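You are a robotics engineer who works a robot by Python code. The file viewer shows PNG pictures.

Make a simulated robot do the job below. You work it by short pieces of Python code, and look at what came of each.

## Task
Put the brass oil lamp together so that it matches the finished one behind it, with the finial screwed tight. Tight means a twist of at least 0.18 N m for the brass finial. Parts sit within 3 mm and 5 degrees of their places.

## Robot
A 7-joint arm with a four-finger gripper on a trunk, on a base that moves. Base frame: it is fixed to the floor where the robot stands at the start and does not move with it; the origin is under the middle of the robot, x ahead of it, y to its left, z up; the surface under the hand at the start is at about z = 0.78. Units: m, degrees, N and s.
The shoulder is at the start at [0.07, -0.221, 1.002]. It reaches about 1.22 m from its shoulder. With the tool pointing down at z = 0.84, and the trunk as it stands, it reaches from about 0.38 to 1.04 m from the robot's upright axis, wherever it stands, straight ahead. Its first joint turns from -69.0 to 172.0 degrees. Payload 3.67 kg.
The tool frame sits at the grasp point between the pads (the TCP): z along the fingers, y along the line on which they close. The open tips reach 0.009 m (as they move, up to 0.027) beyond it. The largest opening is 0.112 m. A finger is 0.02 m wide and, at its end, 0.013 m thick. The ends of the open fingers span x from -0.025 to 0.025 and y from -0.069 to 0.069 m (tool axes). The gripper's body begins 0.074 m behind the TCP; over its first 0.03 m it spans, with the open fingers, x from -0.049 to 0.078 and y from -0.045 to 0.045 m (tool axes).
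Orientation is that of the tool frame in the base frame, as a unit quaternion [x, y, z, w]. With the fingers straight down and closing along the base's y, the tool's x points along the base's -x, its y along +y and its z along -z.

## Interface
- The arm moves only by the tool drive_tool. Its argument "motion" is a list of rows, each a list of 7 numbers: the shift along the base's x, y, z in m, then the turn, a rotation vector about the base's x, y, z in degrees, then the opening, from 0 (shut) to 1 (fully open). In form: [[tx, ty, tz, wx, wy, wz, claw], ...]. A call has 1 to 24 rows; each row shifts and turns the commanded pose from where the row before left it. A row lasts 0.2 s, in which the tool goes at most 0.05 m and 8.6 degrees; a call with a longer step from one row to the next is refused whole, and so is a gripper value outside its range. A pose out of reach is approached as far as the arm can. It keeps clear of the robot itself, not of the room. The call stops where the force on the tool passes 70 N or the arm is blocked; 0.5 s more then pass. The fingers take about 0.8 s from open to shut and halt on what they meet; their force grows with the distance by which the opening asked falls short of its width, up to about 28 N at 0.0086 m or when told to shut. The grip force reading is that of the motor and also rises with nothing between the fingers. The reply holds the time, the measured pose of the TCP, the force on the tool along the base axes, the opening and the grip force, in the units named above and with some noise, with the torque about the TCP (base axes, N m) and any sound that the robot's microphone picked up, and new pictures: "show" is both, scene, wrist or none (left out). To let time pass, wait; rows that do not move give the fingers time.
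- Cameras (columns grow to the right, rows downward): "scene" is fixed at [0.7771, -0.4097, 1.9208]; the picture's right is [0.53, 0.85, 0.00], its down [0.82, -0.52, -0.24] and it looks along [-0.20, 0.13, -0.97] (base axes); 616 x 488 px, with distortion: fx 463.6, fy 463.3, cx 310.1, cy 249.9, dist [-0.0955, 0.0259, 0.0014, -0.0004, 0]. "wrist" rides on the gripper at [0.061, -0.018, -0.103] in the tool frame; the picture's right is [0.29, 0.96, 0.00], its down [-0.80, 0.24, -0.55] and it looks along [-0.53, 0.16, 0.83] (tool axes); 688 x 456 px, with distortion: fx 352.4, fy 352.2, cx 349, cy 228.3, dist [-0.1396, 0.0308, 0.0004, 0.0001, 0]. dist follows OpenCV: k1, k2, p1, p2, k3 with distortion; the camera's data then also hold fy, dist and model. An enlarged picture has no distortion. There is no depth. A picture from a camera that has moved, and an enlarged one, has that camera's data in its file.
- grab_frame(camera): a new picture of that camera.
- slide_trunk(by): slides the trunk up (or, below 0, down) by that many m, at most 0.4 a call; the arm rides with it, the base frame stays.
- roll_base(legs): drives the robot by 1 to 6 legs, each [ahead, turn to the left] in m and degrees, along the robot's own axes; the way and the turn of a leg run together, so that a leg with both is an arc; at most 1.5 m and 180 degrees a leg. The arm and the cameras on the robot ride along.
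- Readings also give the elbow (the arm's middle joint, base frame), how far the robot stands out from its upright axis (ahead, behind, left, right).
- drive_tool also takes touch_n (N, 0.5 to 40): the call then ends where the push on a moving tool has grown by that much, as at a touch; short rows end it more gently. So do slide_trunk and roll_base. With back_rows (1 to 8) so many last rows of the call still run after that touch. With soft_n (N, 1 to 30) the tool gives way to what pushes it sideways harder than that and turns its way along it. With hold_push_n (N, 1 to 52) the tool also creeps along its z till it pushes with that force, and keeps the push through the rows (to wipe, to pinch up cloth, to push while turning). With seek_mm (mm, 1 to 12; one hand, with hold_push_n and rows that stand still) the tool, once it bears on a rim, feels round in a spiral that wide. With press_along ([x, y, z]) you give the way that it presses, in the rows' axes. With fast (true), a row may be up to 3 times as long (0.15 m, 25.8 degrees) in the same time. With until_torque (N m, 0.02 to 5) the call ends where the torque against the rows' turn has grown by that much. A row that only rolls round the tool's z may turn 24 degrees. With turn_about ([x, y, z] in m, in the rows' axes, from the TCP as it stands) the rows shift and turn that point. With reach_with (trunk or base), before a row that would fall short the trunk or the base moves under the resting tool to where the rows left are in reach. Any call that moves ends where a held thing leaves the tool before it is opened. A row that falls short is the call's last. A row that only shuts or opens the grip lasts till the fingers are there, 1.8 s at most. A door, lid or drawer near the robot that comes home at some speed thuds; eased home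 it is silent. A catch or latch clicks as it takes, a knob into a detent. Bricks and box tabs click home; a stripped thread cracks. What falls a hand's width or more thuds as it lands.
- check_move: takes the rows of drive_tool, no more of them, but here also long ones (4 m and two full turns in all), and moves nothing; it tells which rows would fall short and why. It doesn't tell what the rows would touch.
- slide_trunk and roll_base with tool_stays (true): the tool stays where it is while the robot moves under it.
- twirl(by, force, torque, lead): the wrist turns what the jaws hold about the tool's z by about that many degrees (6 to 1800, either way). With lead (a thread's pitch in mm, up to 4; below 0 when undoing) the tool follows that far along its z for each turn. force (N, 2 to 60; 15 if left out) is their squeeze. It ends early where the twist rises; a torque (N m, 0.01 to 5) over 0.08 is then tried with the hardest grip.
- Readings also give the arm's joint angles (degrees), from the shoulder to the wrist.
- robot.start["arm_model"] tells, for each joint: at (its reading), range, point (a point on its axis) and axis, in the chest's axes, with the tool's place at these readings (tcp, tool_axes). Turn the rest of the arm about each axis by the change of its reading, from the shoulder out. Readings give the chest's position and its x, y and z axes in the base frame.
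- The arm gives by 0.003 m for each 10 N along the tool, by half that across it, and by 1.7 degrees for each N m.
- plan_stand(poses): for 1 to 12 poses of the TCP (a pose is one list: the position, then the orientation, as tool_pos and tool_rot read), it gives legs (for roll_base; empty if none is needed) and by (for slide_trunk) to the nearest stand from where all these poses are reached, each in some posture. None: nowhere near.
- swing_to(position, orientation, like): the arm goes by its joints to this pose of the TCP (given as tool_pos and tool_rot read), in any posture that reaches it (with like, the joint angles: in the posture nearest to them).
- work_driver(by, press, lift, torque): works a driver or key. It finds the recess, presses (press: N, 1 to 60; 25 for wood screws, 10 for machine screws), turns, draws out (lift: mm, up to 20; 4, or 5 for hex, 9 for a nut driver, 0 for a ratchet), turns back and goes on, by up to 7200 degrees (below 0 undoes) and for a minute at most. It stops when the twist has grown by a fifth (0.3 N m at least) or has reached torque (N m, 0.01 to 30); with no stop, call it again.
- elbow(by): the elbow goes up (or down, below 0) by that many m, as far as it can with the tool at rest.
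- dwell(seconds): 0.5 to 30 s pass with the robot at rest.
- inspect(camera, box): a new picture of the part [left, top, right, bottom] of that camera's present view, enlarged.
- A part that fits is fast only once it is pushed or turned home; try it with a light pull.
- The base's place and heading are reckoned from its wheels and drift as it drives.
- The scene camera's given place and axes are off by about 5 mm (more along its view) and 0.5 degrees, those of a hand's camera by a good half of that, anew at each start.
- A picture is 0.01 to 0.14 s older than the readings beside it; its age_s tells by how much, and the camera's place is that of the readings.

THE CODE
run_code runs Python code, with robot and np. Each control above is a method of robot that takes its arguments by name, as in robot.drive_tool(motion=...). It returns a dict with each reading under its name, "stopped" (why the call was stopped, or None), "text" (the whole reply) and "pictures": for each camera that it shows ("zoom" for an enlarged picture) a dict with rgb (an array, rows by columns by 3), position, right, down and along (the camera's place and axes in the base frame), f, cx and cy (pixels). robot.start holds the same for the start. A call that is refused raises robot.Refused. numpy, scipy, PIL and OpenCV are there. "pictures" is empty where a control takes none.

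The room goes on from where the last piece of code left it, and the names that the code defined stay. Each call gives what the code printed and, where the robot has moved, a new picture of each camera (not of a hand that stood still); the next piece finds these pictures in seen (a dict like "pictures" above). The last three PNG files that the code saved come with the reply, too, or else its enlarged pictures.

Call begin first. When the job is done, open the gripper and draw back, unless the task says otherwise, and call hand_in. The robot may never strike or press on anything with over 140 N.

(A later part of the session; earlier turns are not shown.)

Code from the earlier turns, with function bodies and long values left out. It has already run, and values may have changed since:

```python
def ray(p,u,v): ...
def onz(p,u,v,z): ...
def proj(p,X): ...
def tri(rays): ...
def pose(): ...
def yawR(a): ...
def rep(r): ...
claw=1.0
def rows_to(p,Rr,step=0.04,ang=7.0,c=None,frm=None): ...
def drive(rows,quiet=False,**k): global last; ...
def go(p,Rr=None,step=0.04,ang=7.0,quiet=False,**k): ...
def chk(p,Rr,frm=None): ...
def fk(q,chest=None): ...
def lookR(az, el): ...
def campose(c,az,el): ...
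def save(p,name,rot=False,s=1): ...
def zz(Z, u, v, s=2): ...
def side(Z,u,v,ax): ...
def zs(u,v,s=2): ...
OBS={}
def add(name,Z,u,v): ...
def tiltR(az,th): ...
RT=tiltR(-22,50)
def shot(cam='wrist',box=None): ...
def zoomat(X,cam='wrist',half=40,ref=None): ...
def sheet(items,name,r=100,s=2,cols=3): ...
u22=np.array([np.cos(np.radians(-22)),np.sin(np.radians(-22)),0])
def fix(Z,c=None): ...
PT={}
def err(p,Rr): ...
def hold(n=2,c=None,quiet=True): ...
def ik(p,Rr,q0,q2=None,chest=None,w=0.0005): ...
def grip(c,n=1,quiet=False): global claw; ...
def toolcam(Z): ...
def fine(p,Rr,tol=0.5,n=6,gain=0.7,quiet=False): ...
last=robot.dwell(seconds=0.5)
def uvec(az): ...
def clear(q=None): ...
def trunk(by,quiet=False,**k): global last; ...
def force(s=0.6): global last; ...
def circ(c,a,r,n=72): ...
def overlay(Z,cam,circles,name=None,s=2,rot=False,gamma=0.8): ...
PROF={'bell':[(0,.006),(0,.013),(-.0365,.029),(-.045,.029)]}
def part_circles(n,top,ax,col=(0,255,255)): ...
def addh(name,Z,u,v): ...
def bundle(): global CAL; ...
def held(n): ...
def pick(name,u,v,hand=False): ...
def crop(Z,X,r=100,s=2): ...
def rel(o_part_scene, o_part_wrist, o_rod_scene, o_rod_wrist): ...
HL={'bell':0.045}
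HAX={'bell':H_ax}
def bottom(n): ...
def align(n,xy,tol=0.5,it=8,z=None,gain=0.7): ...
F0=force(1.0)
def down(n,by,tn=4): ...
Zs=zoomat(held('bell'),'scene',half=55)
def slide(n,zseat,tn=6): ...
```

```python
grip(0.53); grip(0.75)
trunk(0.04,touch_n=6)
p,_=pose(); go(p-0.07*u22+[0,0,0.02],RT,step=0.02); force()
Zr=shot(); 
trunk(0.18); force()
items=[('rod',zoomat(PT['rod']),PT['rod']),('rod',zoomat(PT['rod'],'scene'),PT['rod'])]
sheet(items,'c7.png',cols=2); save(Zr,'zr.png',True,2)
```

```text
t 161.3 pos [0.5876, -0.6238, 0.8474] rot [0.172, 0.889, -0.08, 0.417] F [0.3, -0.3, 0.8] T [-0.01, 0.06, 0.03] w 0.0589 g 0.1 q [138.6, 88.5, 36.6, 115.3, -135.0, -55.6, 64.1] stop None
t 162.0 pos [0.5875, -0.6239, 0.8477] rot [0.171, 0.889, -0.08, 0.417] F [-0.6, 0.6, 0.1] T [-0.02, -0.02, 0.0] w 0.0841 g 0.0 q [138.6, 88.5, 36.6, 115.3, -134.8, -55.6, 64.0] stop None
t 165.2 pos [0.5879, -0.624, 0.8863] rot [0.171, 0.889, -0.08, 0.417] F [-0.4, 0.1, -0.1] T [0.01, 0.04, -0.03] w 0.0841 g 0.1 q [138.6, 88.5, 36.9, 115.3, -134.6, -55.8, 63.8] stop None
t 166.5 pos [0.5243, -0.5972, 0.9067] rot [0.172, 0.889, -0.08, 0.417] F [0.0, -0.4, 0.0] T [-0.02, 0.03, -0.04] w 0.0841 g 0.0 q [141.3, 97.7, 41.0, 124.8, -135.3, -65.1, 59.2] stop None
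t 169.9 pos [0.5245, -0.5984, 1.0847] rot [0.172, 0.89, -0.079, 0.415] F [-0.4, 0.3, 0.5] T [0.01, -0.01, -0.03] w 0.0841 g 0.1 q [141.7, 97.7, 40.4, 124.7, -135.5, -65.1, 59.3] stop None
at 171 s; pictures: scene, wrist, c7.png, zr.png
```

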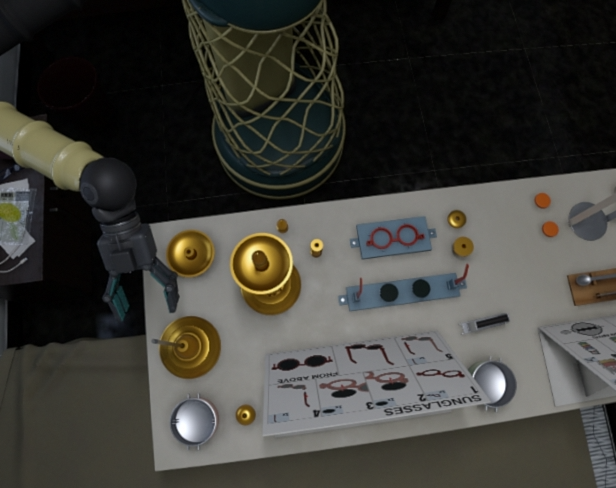

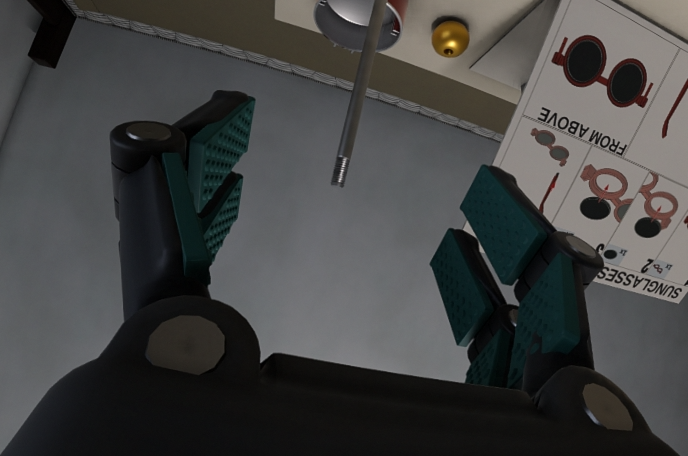

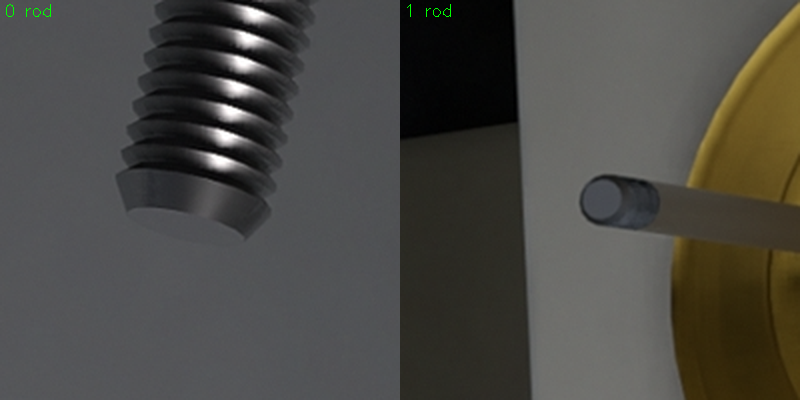

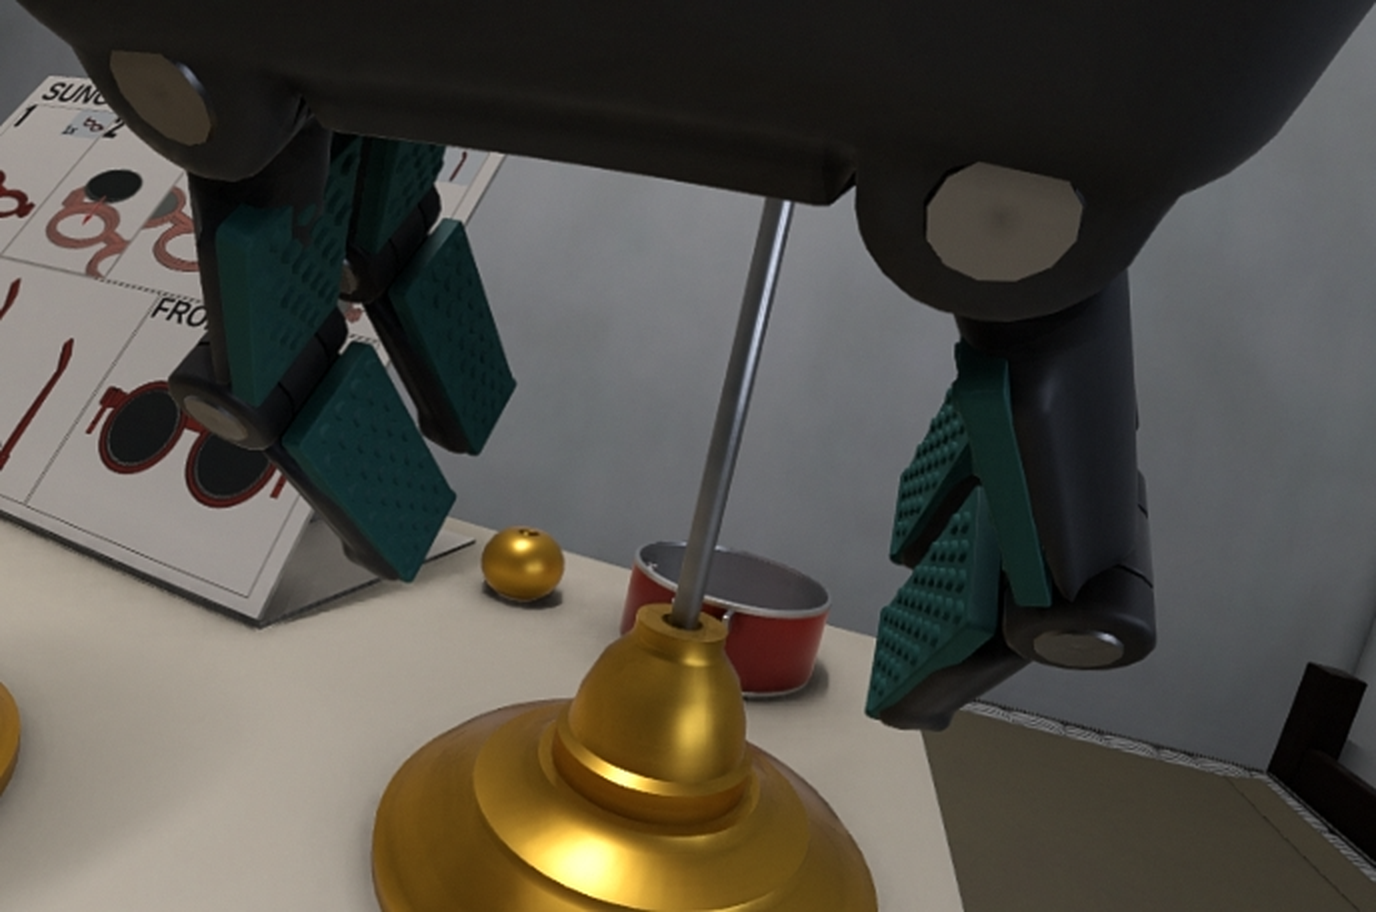

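```python
grip(0.7)
trunk(0.06,quiet=True)
go([0.52,-0.59,1.21],RT,quiet=True)
go([0.60,-0.15,1.21],RT); print(clear())
go([0.645,0.115,1.17],tiltR(-15,20)); print(clear(),last['elbow'])
trunk(-0.12); 
go([0.645,0.115,0.95],tiltR(-15,20)); force(); print(clear(),last['elbow'],last['chest position'])
ref=shot(); sref=shot('scene')
items=[(n,zoomat(PT[n],ref=ref),PT[n]) for n in ('disc','cup')]+[(n,zoomat(PT[n],'scene',ref=sref),PT[n]) for n in ('disc','cup')]
sheet(items,'c8.png',cols=2)
print(ik(np.array([0.66,0.114,0.815]),tiltR(-15,50),np.array(last['joint angles'],float)))
```

```text
t 171.1 pos [0.5237, -0.597, 1.0851] rot [0.175, 0.889, -0.081, 0.416] F [0.2, 0.1, -0.5] T [-0.02, 0.02, -0.01] w 0.0781 g 0.1 q [141.7, 97.5, 40.3, 124.8, -135.7, -65.4, 60.0] stop None
t 177.0 pos [0.5987, -0.15, 1.2086] rot [0.17, 0.89, -0.081, 0.414] F [0.3, 0.0, 0.3] T [-0.02, 0.01, 0.01] w 0.0781 g 0.1 q [125.9, 36.4, 55.0, 125.6, -122.4, -80.3, 114.2] stop None
[0.372, 0.545]
t 179.6 pos [0.6449, 0.1148, 1.1686] rot [0.132, 0.976, -0.023, 0.173] F [0.4, 0.7, -0.3] T [0.01, -0.01, -0.01] w 0.0781 g 0.1 q [113.0, 13.1, 69.5, 95.0, -89.0, -75.3, 95.8] stop None
[0.404, 0.563] [0.4159, -0.3028, 1.4942]
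t 181.6 pos [0.6452, 0.1155, 1.0493] rot [0.133, 0.976, -0.024, 0.173] F [0.4, -0.8, 0.1] T [0.0, 0.01, 0.01] w 0.0785 g 0.1 q [112.9, 13.3, 69.8, 95.1, -89.0, -75.6, 95.8] stop None
t 182.8 pos [0.6429, 0.1122, 0.9495] rot [0.128, 0.976, -0.023, 0.173] F [-0.3, 0.0, -0.3] T [0.02, 0.0, -0.01] w 0.0785 g 0.1 q [107.5, 12.3, 65.6, 96.0, -95.3, -70.6, 99.4] stop None
[0.254, 0.444] [0.4338, -0.3012, 1.3233] [-0.1316, 0.0002, 1.1827]
(array([  98.7738,    4.1401,   53.4593,   98.1363, -134.7385,  -76.7879,
        126.9799]), np.float64(3.905880027831988e-05), array([ 0.4563, -0.2292,  1.2408]))
at 183 s; pictures: scene, wrist, c8.png
```

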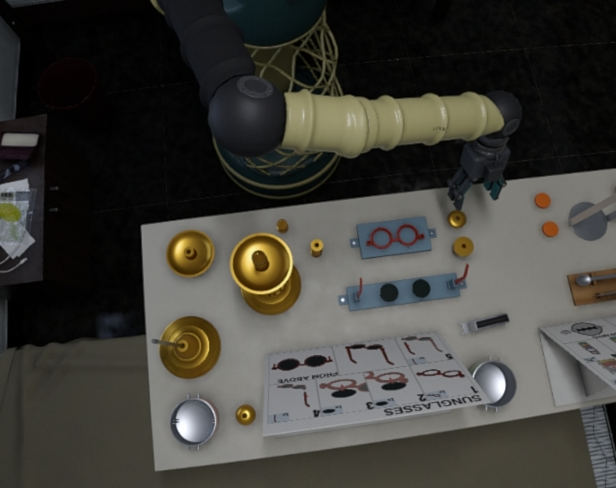

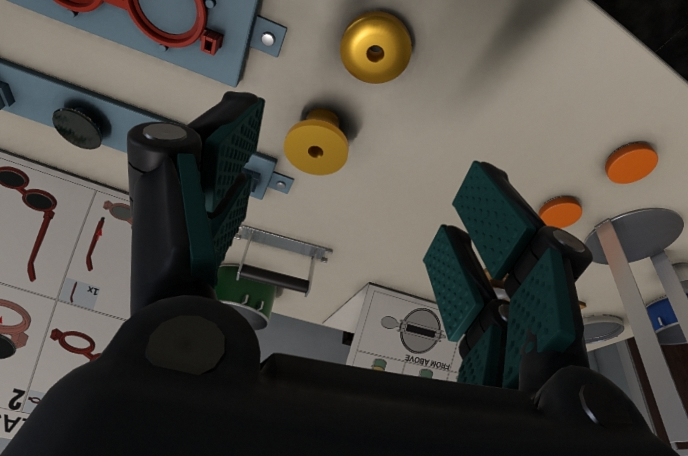

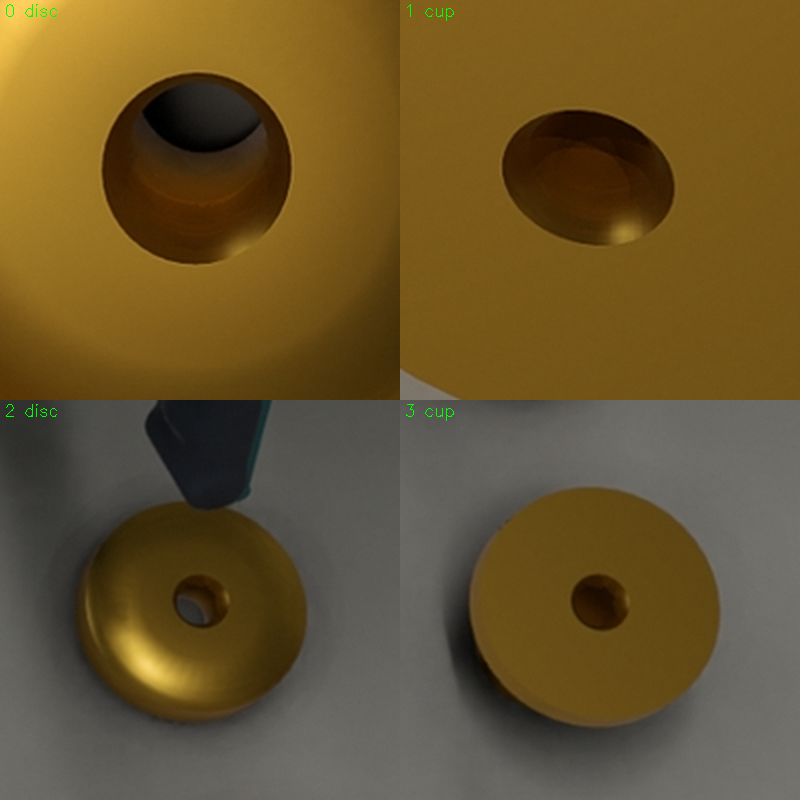

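```python
for uv in [(197,168),(588.5,177.5),(202,601),(600.5,602)]: pick('c8.png',*uv)
bundle()
D=PT['disc'].copy(); AZD=-18; RDi=tiltR(AZD,50)
grip(0.55)
tg=np.array([D[0],D[1],0.90])-0.002*uvec(AZD)
go(tg,RDi,ang=5); print(clear())
tg[2]=0.85
go(tg,RDi,step=0.01,touch_n=4); fine(tg,RDi,tol=0.8,n=3); force(); print(clear(),last['elbow'])
Zs=zoomat(D,'scene',half=45); save(Zs,'zs.png',False,2)
sheet([('disc',zoomat(D),D)],'c9.png',r=130,cols=1)
```

```text
bell [ 0.5251 -0.1914  0.8249] p0.3 s0.2 w1.0 s0.0 w1.1 w0.6
 disc [0.6602 0.1133 0.7943] p0.5 s0.1 w0.4 s0.2
 cup [0.7293 0.0731 0.8181] p0.1 s0.1 w0.6 s0.2
 rod [ 0.5893 -0.6259  1.0578] w0.7 s0.1 w0.7 w0.4 w0.8 w1.4 w0.5 w0.7
 foot [ 0.5894 -0.6257  0.8091] w0.7 s0.1 w0.9 w0.9 w0.8
 ball [ 0.7946 -0.5855  0.8165] w0.6 s0.1 w0.6
 dish [ 0.3903 -0.5145  0.8165] w0.1 s0.0
 col0 [ 0.6009 -0.2214  0.85  ] p0.5 s0.2 p0.5 w0.6
 col [ 0.5455 -0.2421  0.8492] w0.2 s0.1
hand bell [-0.0057 -0.0011 -0.0024] w0.1 s0.5 s0.2 s1.2
[-0.0017 -0.0019  0.0023 -0.0036 -0.0021  0.0083  0.0008 -0.006   0.0083
  0.0011  0.0023 -0.015  -0.002   0.0027 -0.0042]
t 184.0 pos [0.6439, 0.1113, 0.9488] rot [0.128, 0.977, -0.022, 0.172] F [0.4, 0.2, 0.7] T [-0.02, -0.02, -0.03] w 0.0608 g 0.0 q [107.5, 12.4, 65.6, 95.9, -95.3, -70.6, 99.4] stop None
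t 186.0 pos [0.6597, 0.1174, 0.9007] rot [0.14, 0.896, -0.068, 0.416] F [0.6, 0.4, -0.5] T [-0.01, 0.0, -0.01] w 0.0608 g 0.1 q [107.7, 3.0, 53.7, 100.3, -124.9, -77.0, 126.9] stop None
[0.287, 0.503]
t 189.1 pos [0.6579, 0.1114, 0.8472] rot [0.143, 0.895, -0.064, 0.417] F [-0.1, -0.8, 0.2] T [0.0, 0.03, 0.0] w 0.0608 g 0.0 q [104.3, 2.2, 51.3, 99.3, -128.4, -76.1, 130.1] stop None
fine 2 (array([-0.8203,  1.4465, -2.4   ]), array([ 0.2107, -0.1187, -0.2531]))
[0.268, 0.493] [0.45, -0.2114, 1.2924]
at 191 s; pictures: scene, wrist, zs.png, c9.png
```

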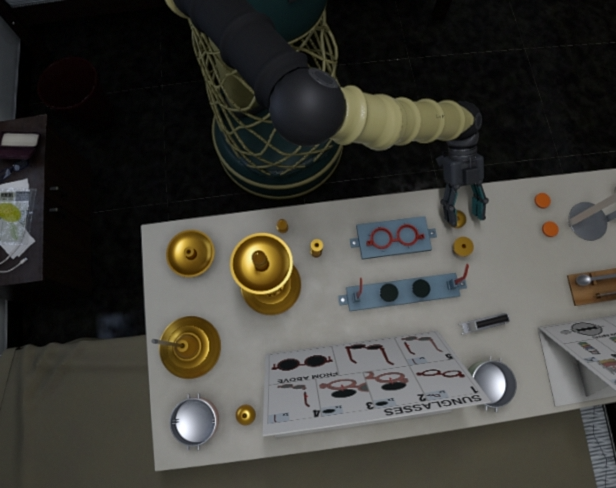

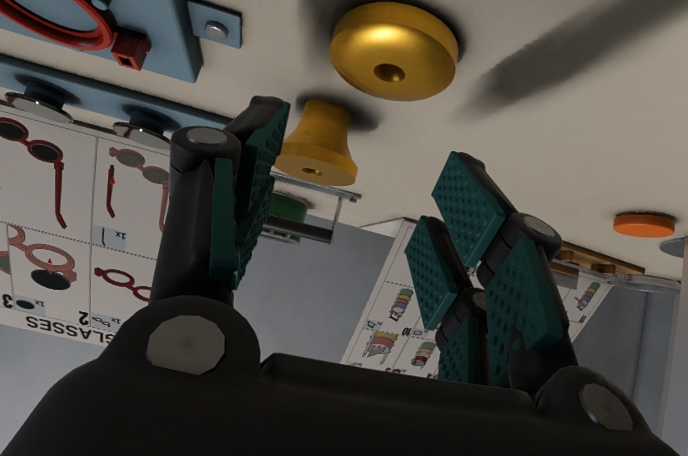

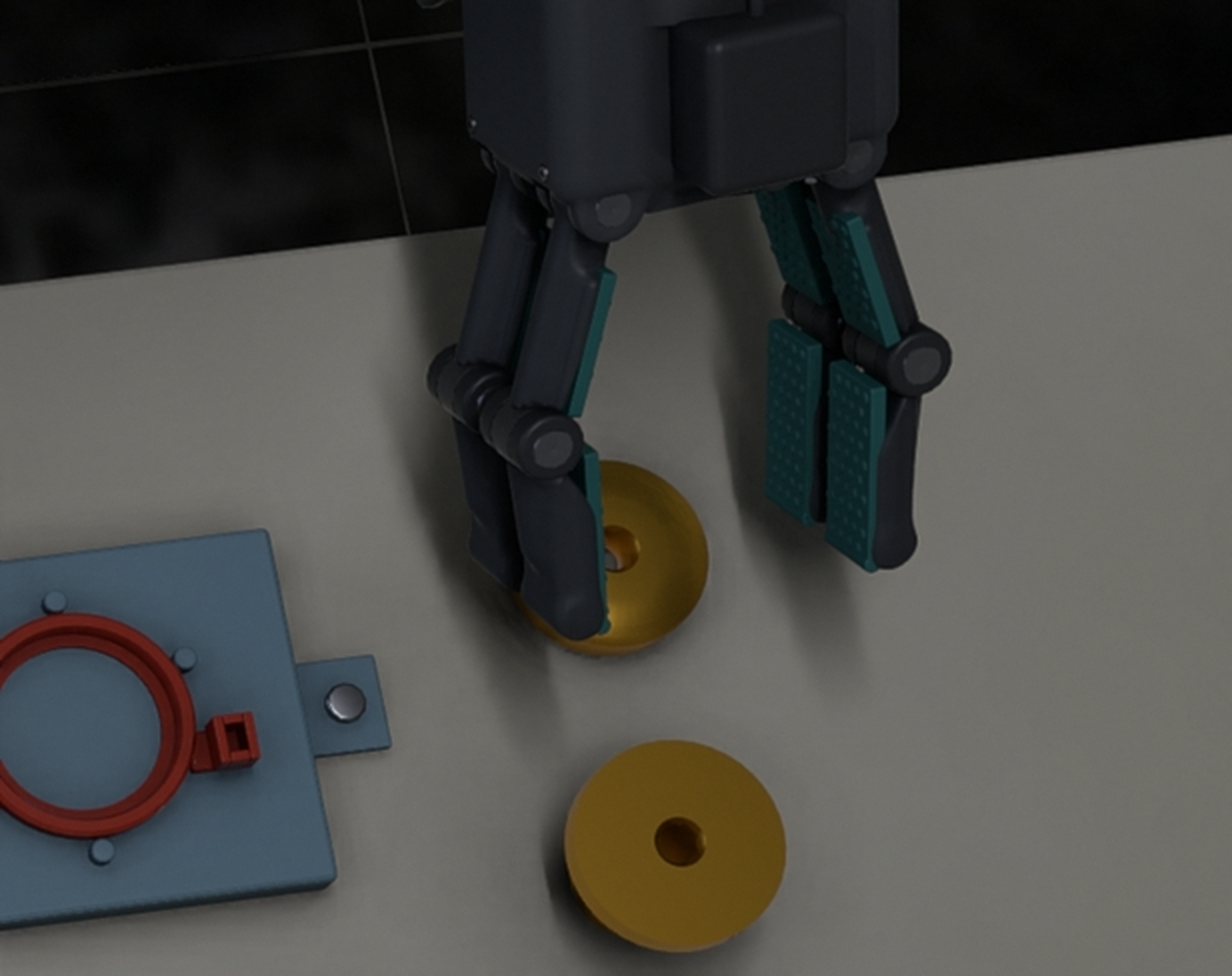

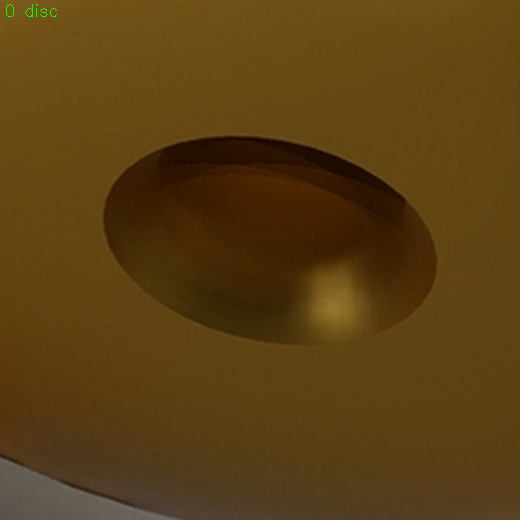

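```python
Z_,u_,v_=pick('c9.png',270,240)
print(onz(fix(Z_),u_,v_,D[2]))
def finexy(p,Rr,tol=0.6,n=6,gain=0.5):
    for i in range(n):
        e,w=err(p,Rr); e[2]=0
        if np.linalg.norm(w)<0.45: w=w*0
        if np.linalg.norm(e)<tol and np.linalg.norm(w)<0.45: break
        drive([list(gain*e/1000)+list(gain*w)+[claw],[0,0,0,0,0,0,claw]],quiet=True)
    print('finexy',i,err(p,Rr))
trunk(0.823-pose()[0][2],touch_n=4)
tg[2]=0.823; finexy(tg,RDi)
trunk(-0.014,touch_n=3); print(force(),pose()[0])
```

```text
[0.6589 0.1137 0.7943]
t 193.6 pos [0.6596, 0.1129, 0.8199] rot [0.141, 0.896, -0.068, 0.416] F [-0.3, -1.1, -1.3] T [0.03, 0.02, 0.02] w 0.0608 g 0.0 q [103.9, 2.1, 51.5, 98.8, -128.3, -76.2, 129.3] stop None
finexy 1 (array([ 0.2797, -0.1535,  1.3   ]), array([ 0.2014, -0.2224,  0.0074]))
t 195.5 pos [0.6578, 0.1147, 0.8144] rot [0.141, 0.896, -0.067, 0.416] F [1.5, 0.9, 1.0] T [0.05, -0.03, -0.01] w 0.0608 g 0.5 q [103.9, 2.1, 51.7, 98.8, -128.3, -76.4, 129.4] stop the force on the tool changed by as much as was asked; the commanded pose is now the measured one
[ 0.33 -0.18  1.72] [0.6578 0.1147 0.8143]
at 196 s; pictures: scene, wrist
```

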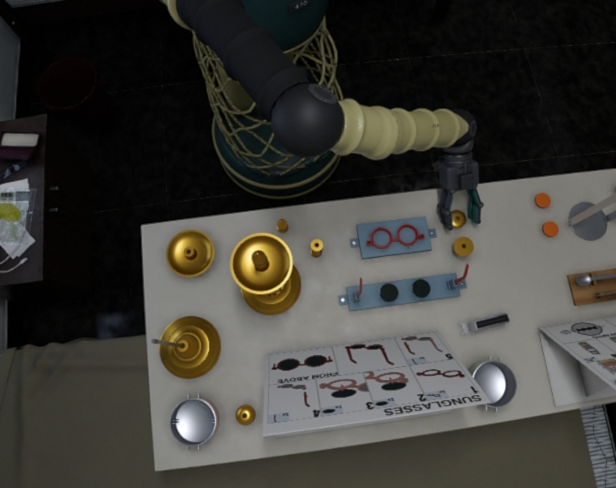

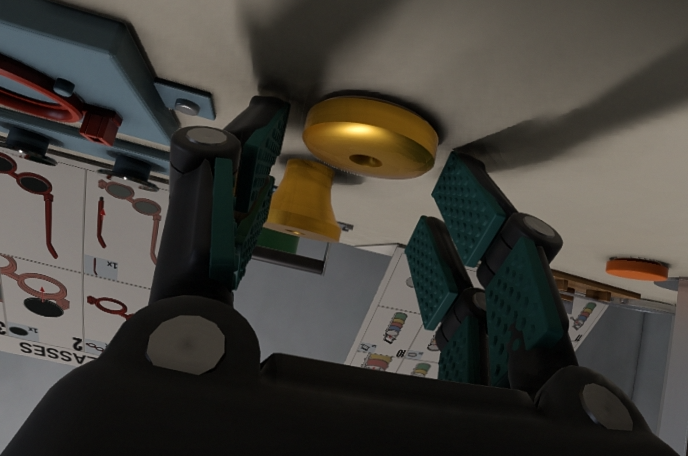

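```python
drive([[0,-0.0004,0.0022,0,0,0,claw],[0,0,0,0,0,0,claw]]); print(force(),pose()[0])
grip(0.46); grip(0.41); grip(0.30,2); print(force())
G_pose=pose(); Gd=shot(box=[280,70,470,200])
trunk(0.04); print(force())
Gd2=shot(box=[280,70,470,200])
HAX['disc']=G_pose[1].inv().apply([0,0,1.]); PT['h_disc']=G_pose[1].inv().apply(PT['disc']-G_pose[0]); HL['disc']=0.015
print(PT['h_disc'],HAX['disc'])
PROF['disc']=[(0,.006),(-.004,.024),(-.011,.024)]
overlay(Gd2,toolcam(Gd2),part_circles('disc',PT['h_disc'],HAX['disc']),'o1.png',rot=True)
save(Gd,'gd.png',True,2)
```

```text
t 196.7 pos [0.6586, 0.1151, 0.8166] rot [0.141, 0.896, -0.068, 0.416] F [0.7, -0.2, -0.2] T [0.0, 0.0, 0.02] w 0.0608 g 0.1 q [104.1, 2.1, 51.7, 98.9, -128.1, -76.4, 129.2] stop None
[-0.11  0.12 -0.04] [0.6586 0.115  0.8166]
t 197.9 pos [0.6588, 0.1149, 0.8164] rot [0.14, 0.896, -0.067, 0.416] F [-0.1, 0.0, -0.5] T [0.02, 0.01, -0.01] w 0.0516 g 0.1 q [104.1, 2.1, 51.7, 98.9, -128.1, -76.4, 129.2] stop None
t 198.5 pos [0.6583, 0.1152, 0.8163] rot [0.14, 0.896, -0.067, 0.416] F [1.3, -0.8, 1.9] T [0.03, -0.03, 0.01] w 0.0474 g 3.7 q [104.1, 2.0, 51.7, 98.9, -128.1, -76.4, 129.3] stop None
t 199.3 pos [0.6583, 0.1152, 0.8164] rot [0.14, 0.896, -0.067, 0.416] F [0.1, 0.3, 0.5] T [0.0, 0.02, -0.02] w 0.0474 g 27.0 q [104.1, 2.0, 51.7, 98.9, -128.1, -76.4, 129.3] stop None
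[-0.45  0.19  0.94]
t 200.8 pos [0.6582, 0.1136, 0.857] rot [0.141, 0.896, -0.067, 0.415] F [0.5, -0.7, -0.8] T [0.0, 0.05, 0.0] w 0.0474 g 27.0 q [104.1, 2.1, 51.8, 98.9, -128.0, -76.4, 129.1] stop None
[ 0.31 -0.14 -1.92]
[ 0.0153 -0.0011  0.016 ] [-0.7643 -0.0036 -0.6449]
at 201 s; pictures: scene, wrist, o1.png, gd.png
```

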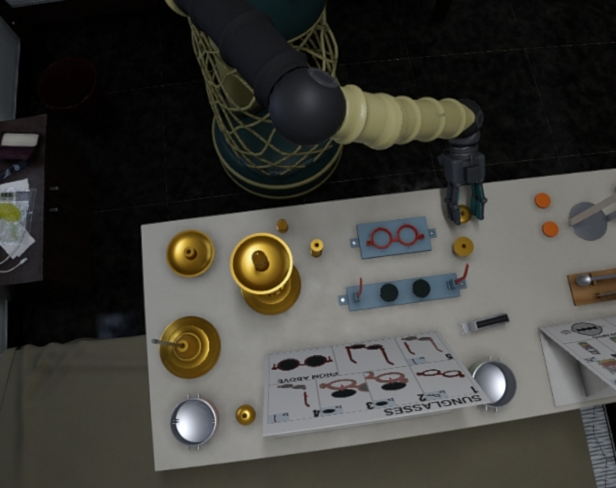

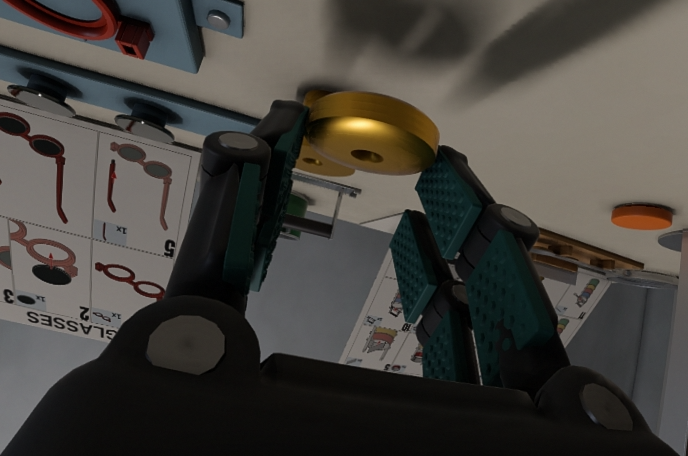

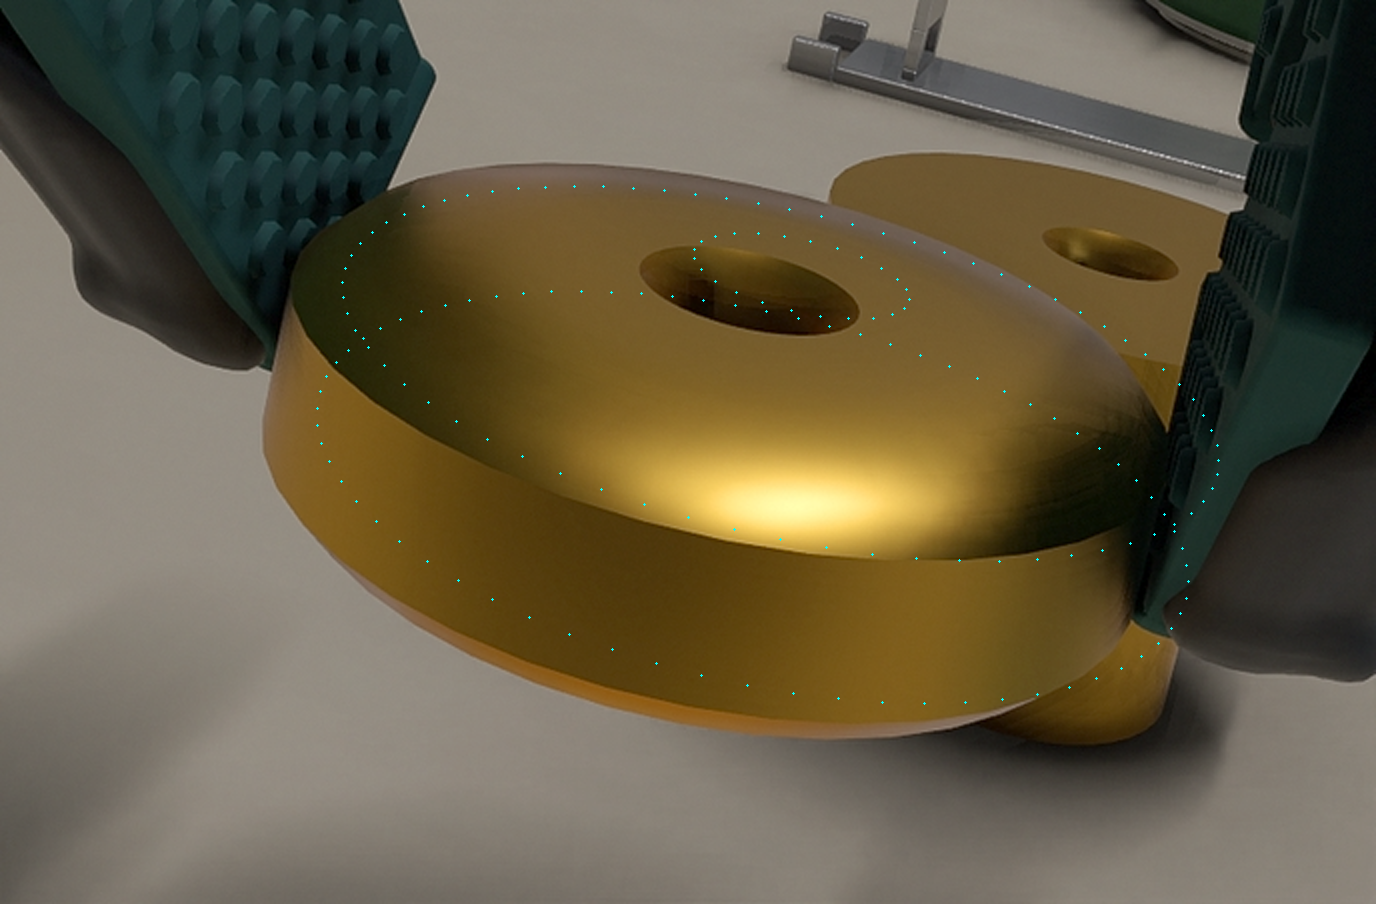

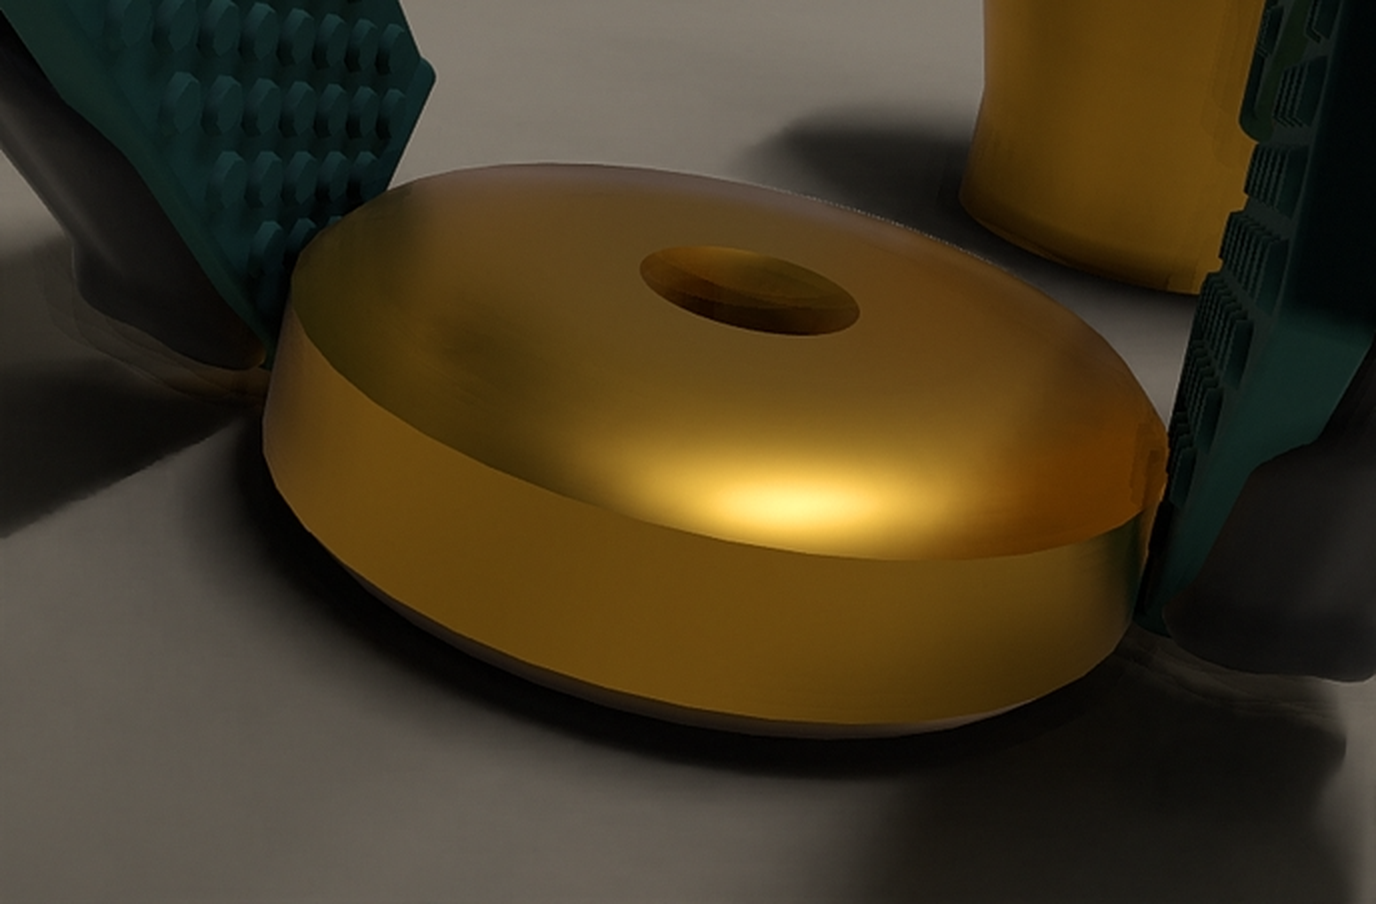

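```python
addh('disc',Gd2,*zz(Gd2,749.5,290.5))
trunk(0.12)
go([0.65,0.08,1.21],RT,step=0.03,ang=4); print(clear())
go([0.60,-0.30,1.21],RT,step=0.03,ang=4); print(clear())
go([0.588,-0.625,1.20],RT,step=0.03,ang=4); print(clear())
go([0.588,-0.625,1.125],RT,step=0.02); force(); print(clear(),last['elbow'],last['chest position'])
items=[('disc',zoomat(held('disc'),'scene'),held('disc')),('disc',zoomat(held('disc')),held('disc')),('rod',zoomat(PT['rod']),PT['rod'])]
sheet(items,'c10.png',r=110)
```

```text
t 203.5 pos [0.6573, 0.1152, 0.976] rot [0.142, 0.896, -0.068, 0.415] F [-0.4, 0.0, -0.5] T [0.01, 0.01, 0.01] w 0.0474 g 27.0 q [104.0, 2.1, 51.8, 98.9, -128.1, -76.5, 129.2] stop None
t 205.5 pos [0.6516, 0.082, 1.2116] rot [0.172, 0.89, -0.08, 0.416] F [0.2, 0.1, -1.1] T [0.01, 0.01, -0.02] w 0.0474 g 26.8 q [120.5, 10.0, 61.3, 105.2, -112.8, -81.9, 118.8] stop None
[0.465, 0.636]
t 209.1 pos [0.602, -0.305, 1.2075] rot [0.175, 0.889, -0.081, 0.415] F [-0.6, 1.0, -1.6] T [-0.04, -0.02, -0.03] w 0.0474 g 26.5 q [133.5, 52.8, 43.5, 127.9, -128.7, -71.7, 103.6] stop None
[0.298, 0.486]
t 212.6 pos [0.5873, -0.6196, 1.2033] rot [0.171, 0.891, -0.082, 0.413] F [-0.3, 0.5, -1.9] T [-0.03, 0.01, 0.0] w 0.0474 g 26.3 q [149.1, 87.7, 34.0, 115.7, -128.1, -61.5, 59.1] stop None
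[0.323, 0.335]
t 214.5 pos [0.587, -0.6288, 1.1241] rot [0.174, 0.89, -0.078, 0.414] F [0.5, 0.0, -1.5] T [-0.01, 0.04, 0.02] w 0.0474 g 26.8 q [144.3, 88.3, 29.8, 114.7, -135.0, -54.5, 64.6] stop None
[0.279, 0.267] [-0.0132, -0.7413, 1.3209] [-0.1329, -0.0013, 1.3096]
at 215 s; pictures: scene, wrist, c10.png
```

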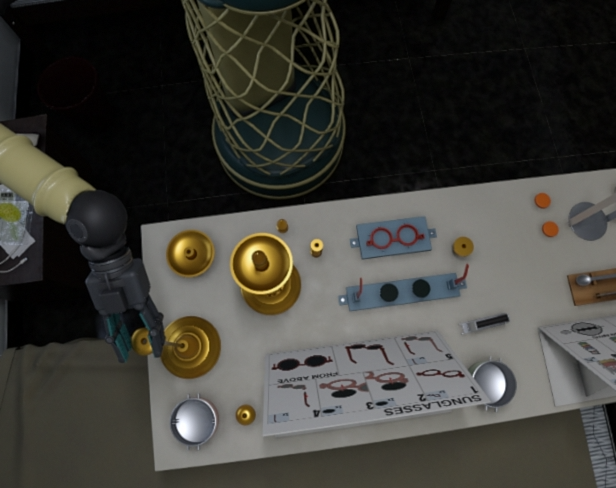

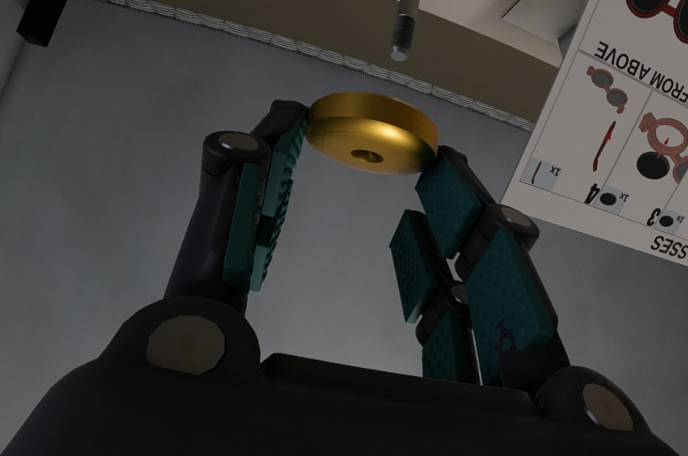

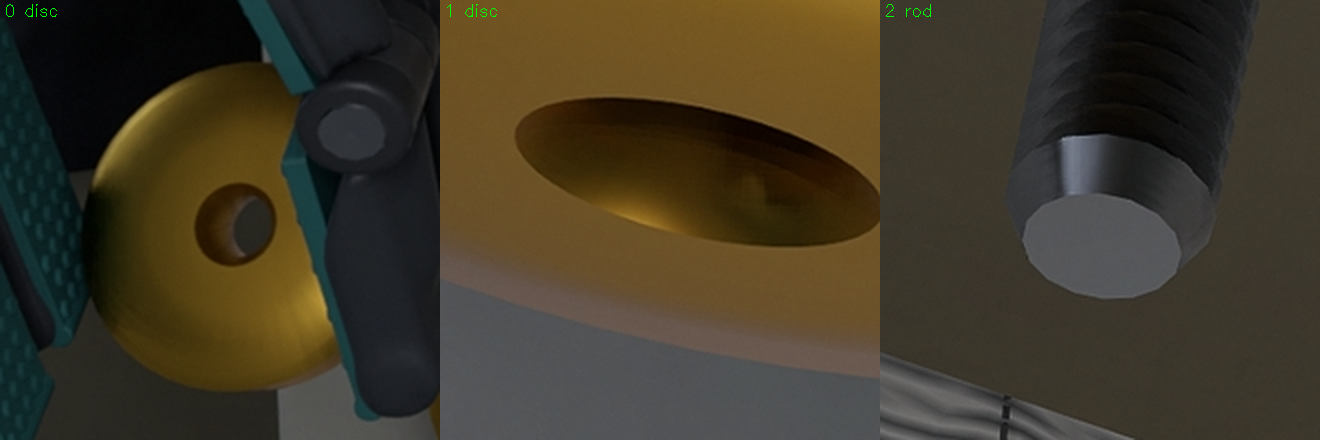

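```python
def locate(n,sh,uv_s,uv_w,uv_rod):
    ob=pick(sh,*uv_s,True); ow=pick(sh,*uv_w,True); orod=pick(sh,*uv_rod)
    A,Bq=rel(ob,ow,OBS['rod'][1],orod); print(A,Bq)
    p,Rr=ob[0]['tool']; PT['h_'+n]=Rr.inv().apply(A[0]-p); print('hand',PT['h_'+n],'bottom',bottom(n))
    return Bq[0]
RODP=locate('disc','c10.png',(235.5,224),(698,172),(1101.5,246))
trunk(-(bottom('disc')[2]-1.066),quiet=True); force()
align('disc',RODP,gain=0.5)
F0=force(1.0); print(F0)
for by in (0.012,0.012):
    st,f=down('disc',by,4)
    if np.linalg.norm(f)>2.5: break
```

```text
(array([ 0.59  , -0.6295,  1.1001]), [0.0002, 0.0002]) (array([ 0.5894, -0.6257,  1.0588]), [0.0001, 0.0001])
hand [0.0165 0.0001 0.0181] bottom [ 0.5901 -0.6294  1.0851]
align 2 [-0.2111  0.0661] ax [-0.0059  0.0014  1.    ] z 1.064614823316427
[-0.08 -0.19 -1.59]
bottom [ 0.59   -0.6261  1.0545] dF [0.71 0.25 0.08] T [-0.04, 0.01, -0.01] w 0.0474  []
bottom [ 0.591  -0.6267  1.0407] dF [-0.04  0.26  0.21] T [0.03, 0.01, -0.01] w 0.0474  []
at 223 s; pictures: scene, wrist
```

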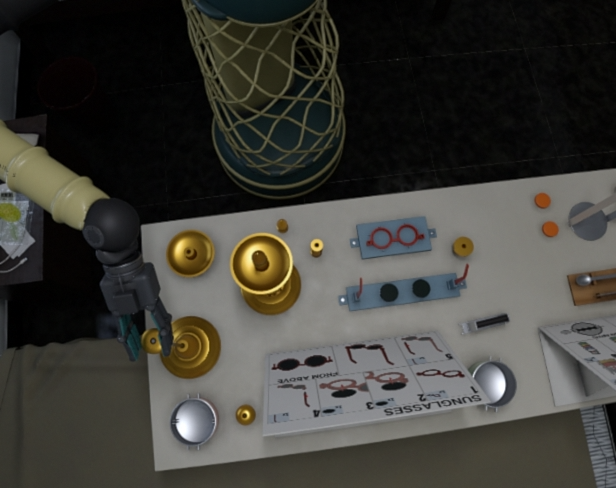

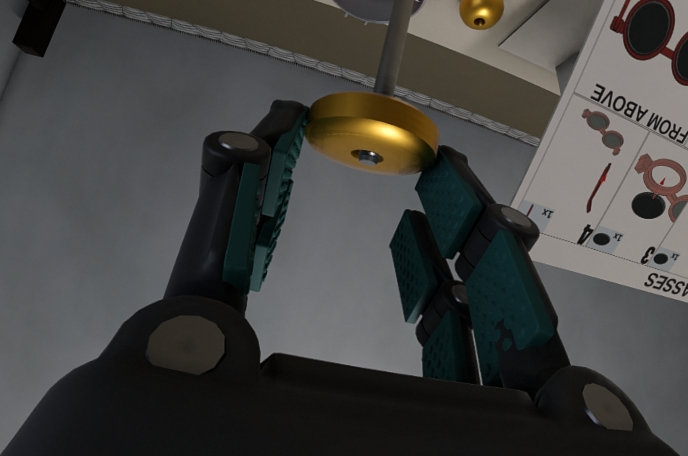

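```python
slide('disc',0.853)
```

```text
bottom [ 0.5897 -0.6259  1.002 ] dF [2.41 1.91 0.8 ] T [0.03, -0.06, -0.03] w 0.0474  []
resistance
at 227 s; pictures: scene, wrist
```

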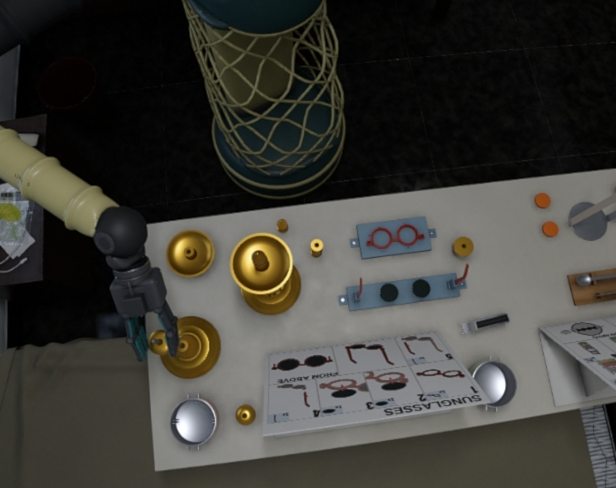

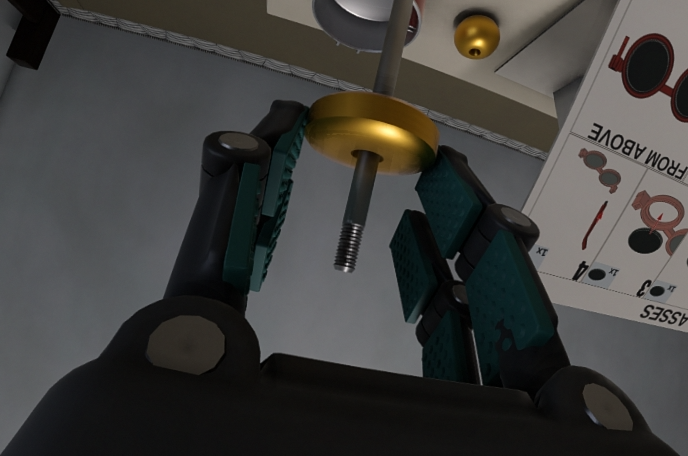

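```python
def relieve(f,thr=1.2):
    for i in range(4):
        if np.linalg.norm(f[:2])<thr: break
        d=f[:2]/np.linalg.norm(f[:2])*min(0.0009,0.0003+0.00015*np.linalg.norm(f[:2]))
        drive([[d[0],d[1],0,0,0,0,claw],[0,0,0,0,0,0,claw]],quiet=True); f=force()-F0; print('  relieved',f)
    return f
def slide(n,zseat,tn=6,step=0.03):
    for i in range(20):
        gap=bottom(n)[2]-zseat
        if gap<0.011: break
        st,f=down(n,min(step,gap-0.007),tn)
        f=relieve(f)
        if np.linalg.norm(f)>3: print('resistance'); return
    st,f=down(n,max(0.003,bottom(n)[2]-zseat+0.005),4)
relieve(force()-F0)
slide('disc',0.853)
```

```text
relieved [ 0.82  0.03 -0.21]
bottom [ 0.5893 -0.625   0.9698] dF [0.72 0.36 0.32] T [0.02, 0.04, 0.01] w 0.0474  []
bottom [ 0.5896 -0.6262  0.9419] dF [ 0.23  0.38 -0.42] T [0.0, 0.01, -0.01] w 0.0474  []
bottom [ 0.5892 -0.6267  0.9117] dF [1.87 0.27 0.36] T [-0.01, -0.04, -0.01] w 0.0474  []
  relieved [ 0.39  0.51 -0.19]
bottom [ 0.5894 -0.6257  0.8819] dF [ 0.69  0.23 -0.1 ] T [0.03, -0.03, -0.01] w 0.0474  []
bottom [ 0.5903 -0.6253  0.8609] dF [ 0.07 -0.07 -0.15] T [-0.03, -0.02, -0.04] w 0.0474  []
bottom [ 0.591  -0.6254  0.8526] dF [0.18 0.2  0.7 ] T [0.0, -0.01, 0.03] w 0.0474 STOP []
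at 246 s; pictures: scene, wrist
```

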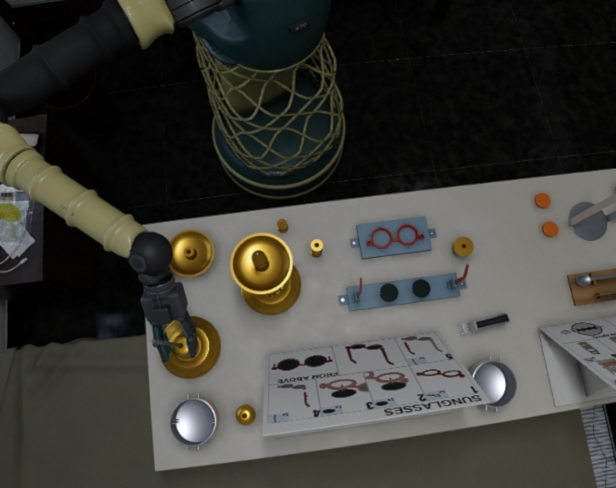

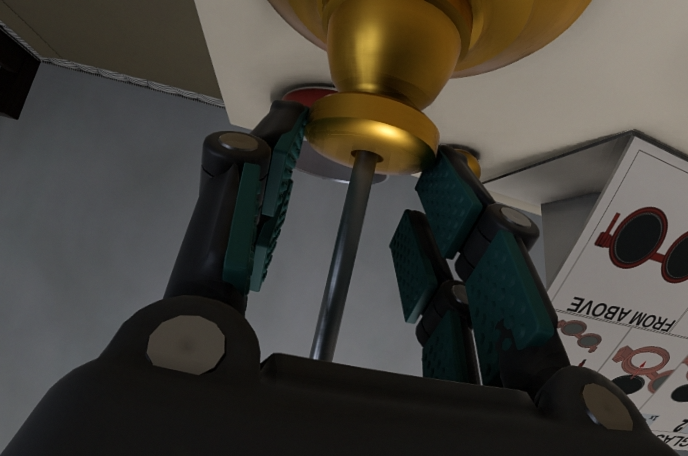

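```python
grip(0.435); grip(0.65)
trunk(0.03,touch_n=6,quiet=True)
p,_=pose(); go(p-0.07*u22+[0,0,0.02],RT,step=0.02); force()
Zr=shot(); save(Zr,'zr.png',True,2)
trunk(0.17,quiet=True)
go([0.52,-0.59,1.21],RT,quiet=True)
AZC=-35; RC=tiltR(AZC,50); C=PT['col'].copy()
grip(0.45)
go([0.51,-0.19,1.21],RC,ang=5); print(clear())
go([0.51,-0.19,1.12],RC); trunk(-0.20); force(); print(clear(),last['elbow'])
items=[('col',zoomat(C),C),('col',zoomat(C,'scene'),C),('rod',zoomat(PT['rod'],'scene'),PT['rod'])]
sheet(items,'c11.png',r=110)
```

```text
t 246.7 pos [0.5874, -0.6238, 0.8923] rot [0.173, 0.889, -0.082, 0.416] F [-0.2, -0.1, -0.2] T [-0.01, 0.01, 0.0] w 0.0489 g 0.1 q [139.8, 88.2, 34.3, 115.3, -136.0, -55.2, 65.3] stop None
t 247.3 pos [0.5876, -0.6245, 0.8915] rot [0.172, 0.89, -0.081, 0.415] F [0.6, -0.7, -0.2] T [0.0, -0.01, -0.02] w 0.0728 g 0.0 q [139.7, 88.2, 34.3, 115.2, -135.9, -55.0, 65.2] stop None
t 251.0 pos [0.5222, -0.5976, 0.9434] rot [0.172, 0.89, -0.081, 0.415] F [0.3, 0.2, 0.0] T [0.03, 0.02, 0.0] w 0.0728 g 0.0 q [142.9, 98.2, 38.6, 124.9, -136.4, -65.2, 59.5] stop None
t 255.9 pos [0.519, -0.5901, 1.2105] rot [0.172, 0.89, -0.081, 0.415] F [-0.1, 0.5, -1.1] T [0.02, -0.02, -0.01] w 0.0506 g 0.0 q [147.4, 96.0, 45.1, 125.1, -127.5, -72.7, 55.3] stop None
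t 259.3 pos [0.5118, -0.1911, 1.2098] rot [0.274, 0.864, -0.128, 0.404] F [0.0, 0.2, -0.2] T [-0.03, 0.01, -0.04] w 0.0506 g 0.0 q [131.1, 38.8, 55.3, 134.2, -113.9, -92.3, 125.7] stop None
[0.397, 0.56]
t 261.1 pos [0.5095, -0.187, 1.1196] rot [0.274, 0.864, -0.127, 0.404] F [0.2, -0.1, -0.1] T [0.0, 0.0, -0.01] w 0.0506 g 0.1 q [123.2, 35.9, 51.1, 135.0, -122.3, -91.9, 133.7] stop None
t 264.1 pos [0.508, -0.1857, 0.9202] rot [0.273, 0.863, -0.128, 0.405] F [-0.2, 0.2, -0.8] T [-0.01, -0.04, 0.0] w 0.0506 g 0.2 q [122.9, 36.1, 51.3, 135.1, -122.4, -92.2, 133.7] stop None
[0.222, 0.376] [0.3195, -0.5019, 1.3013]
at 265 s; pictures: scene, wrist, zr.png, c11.png
```

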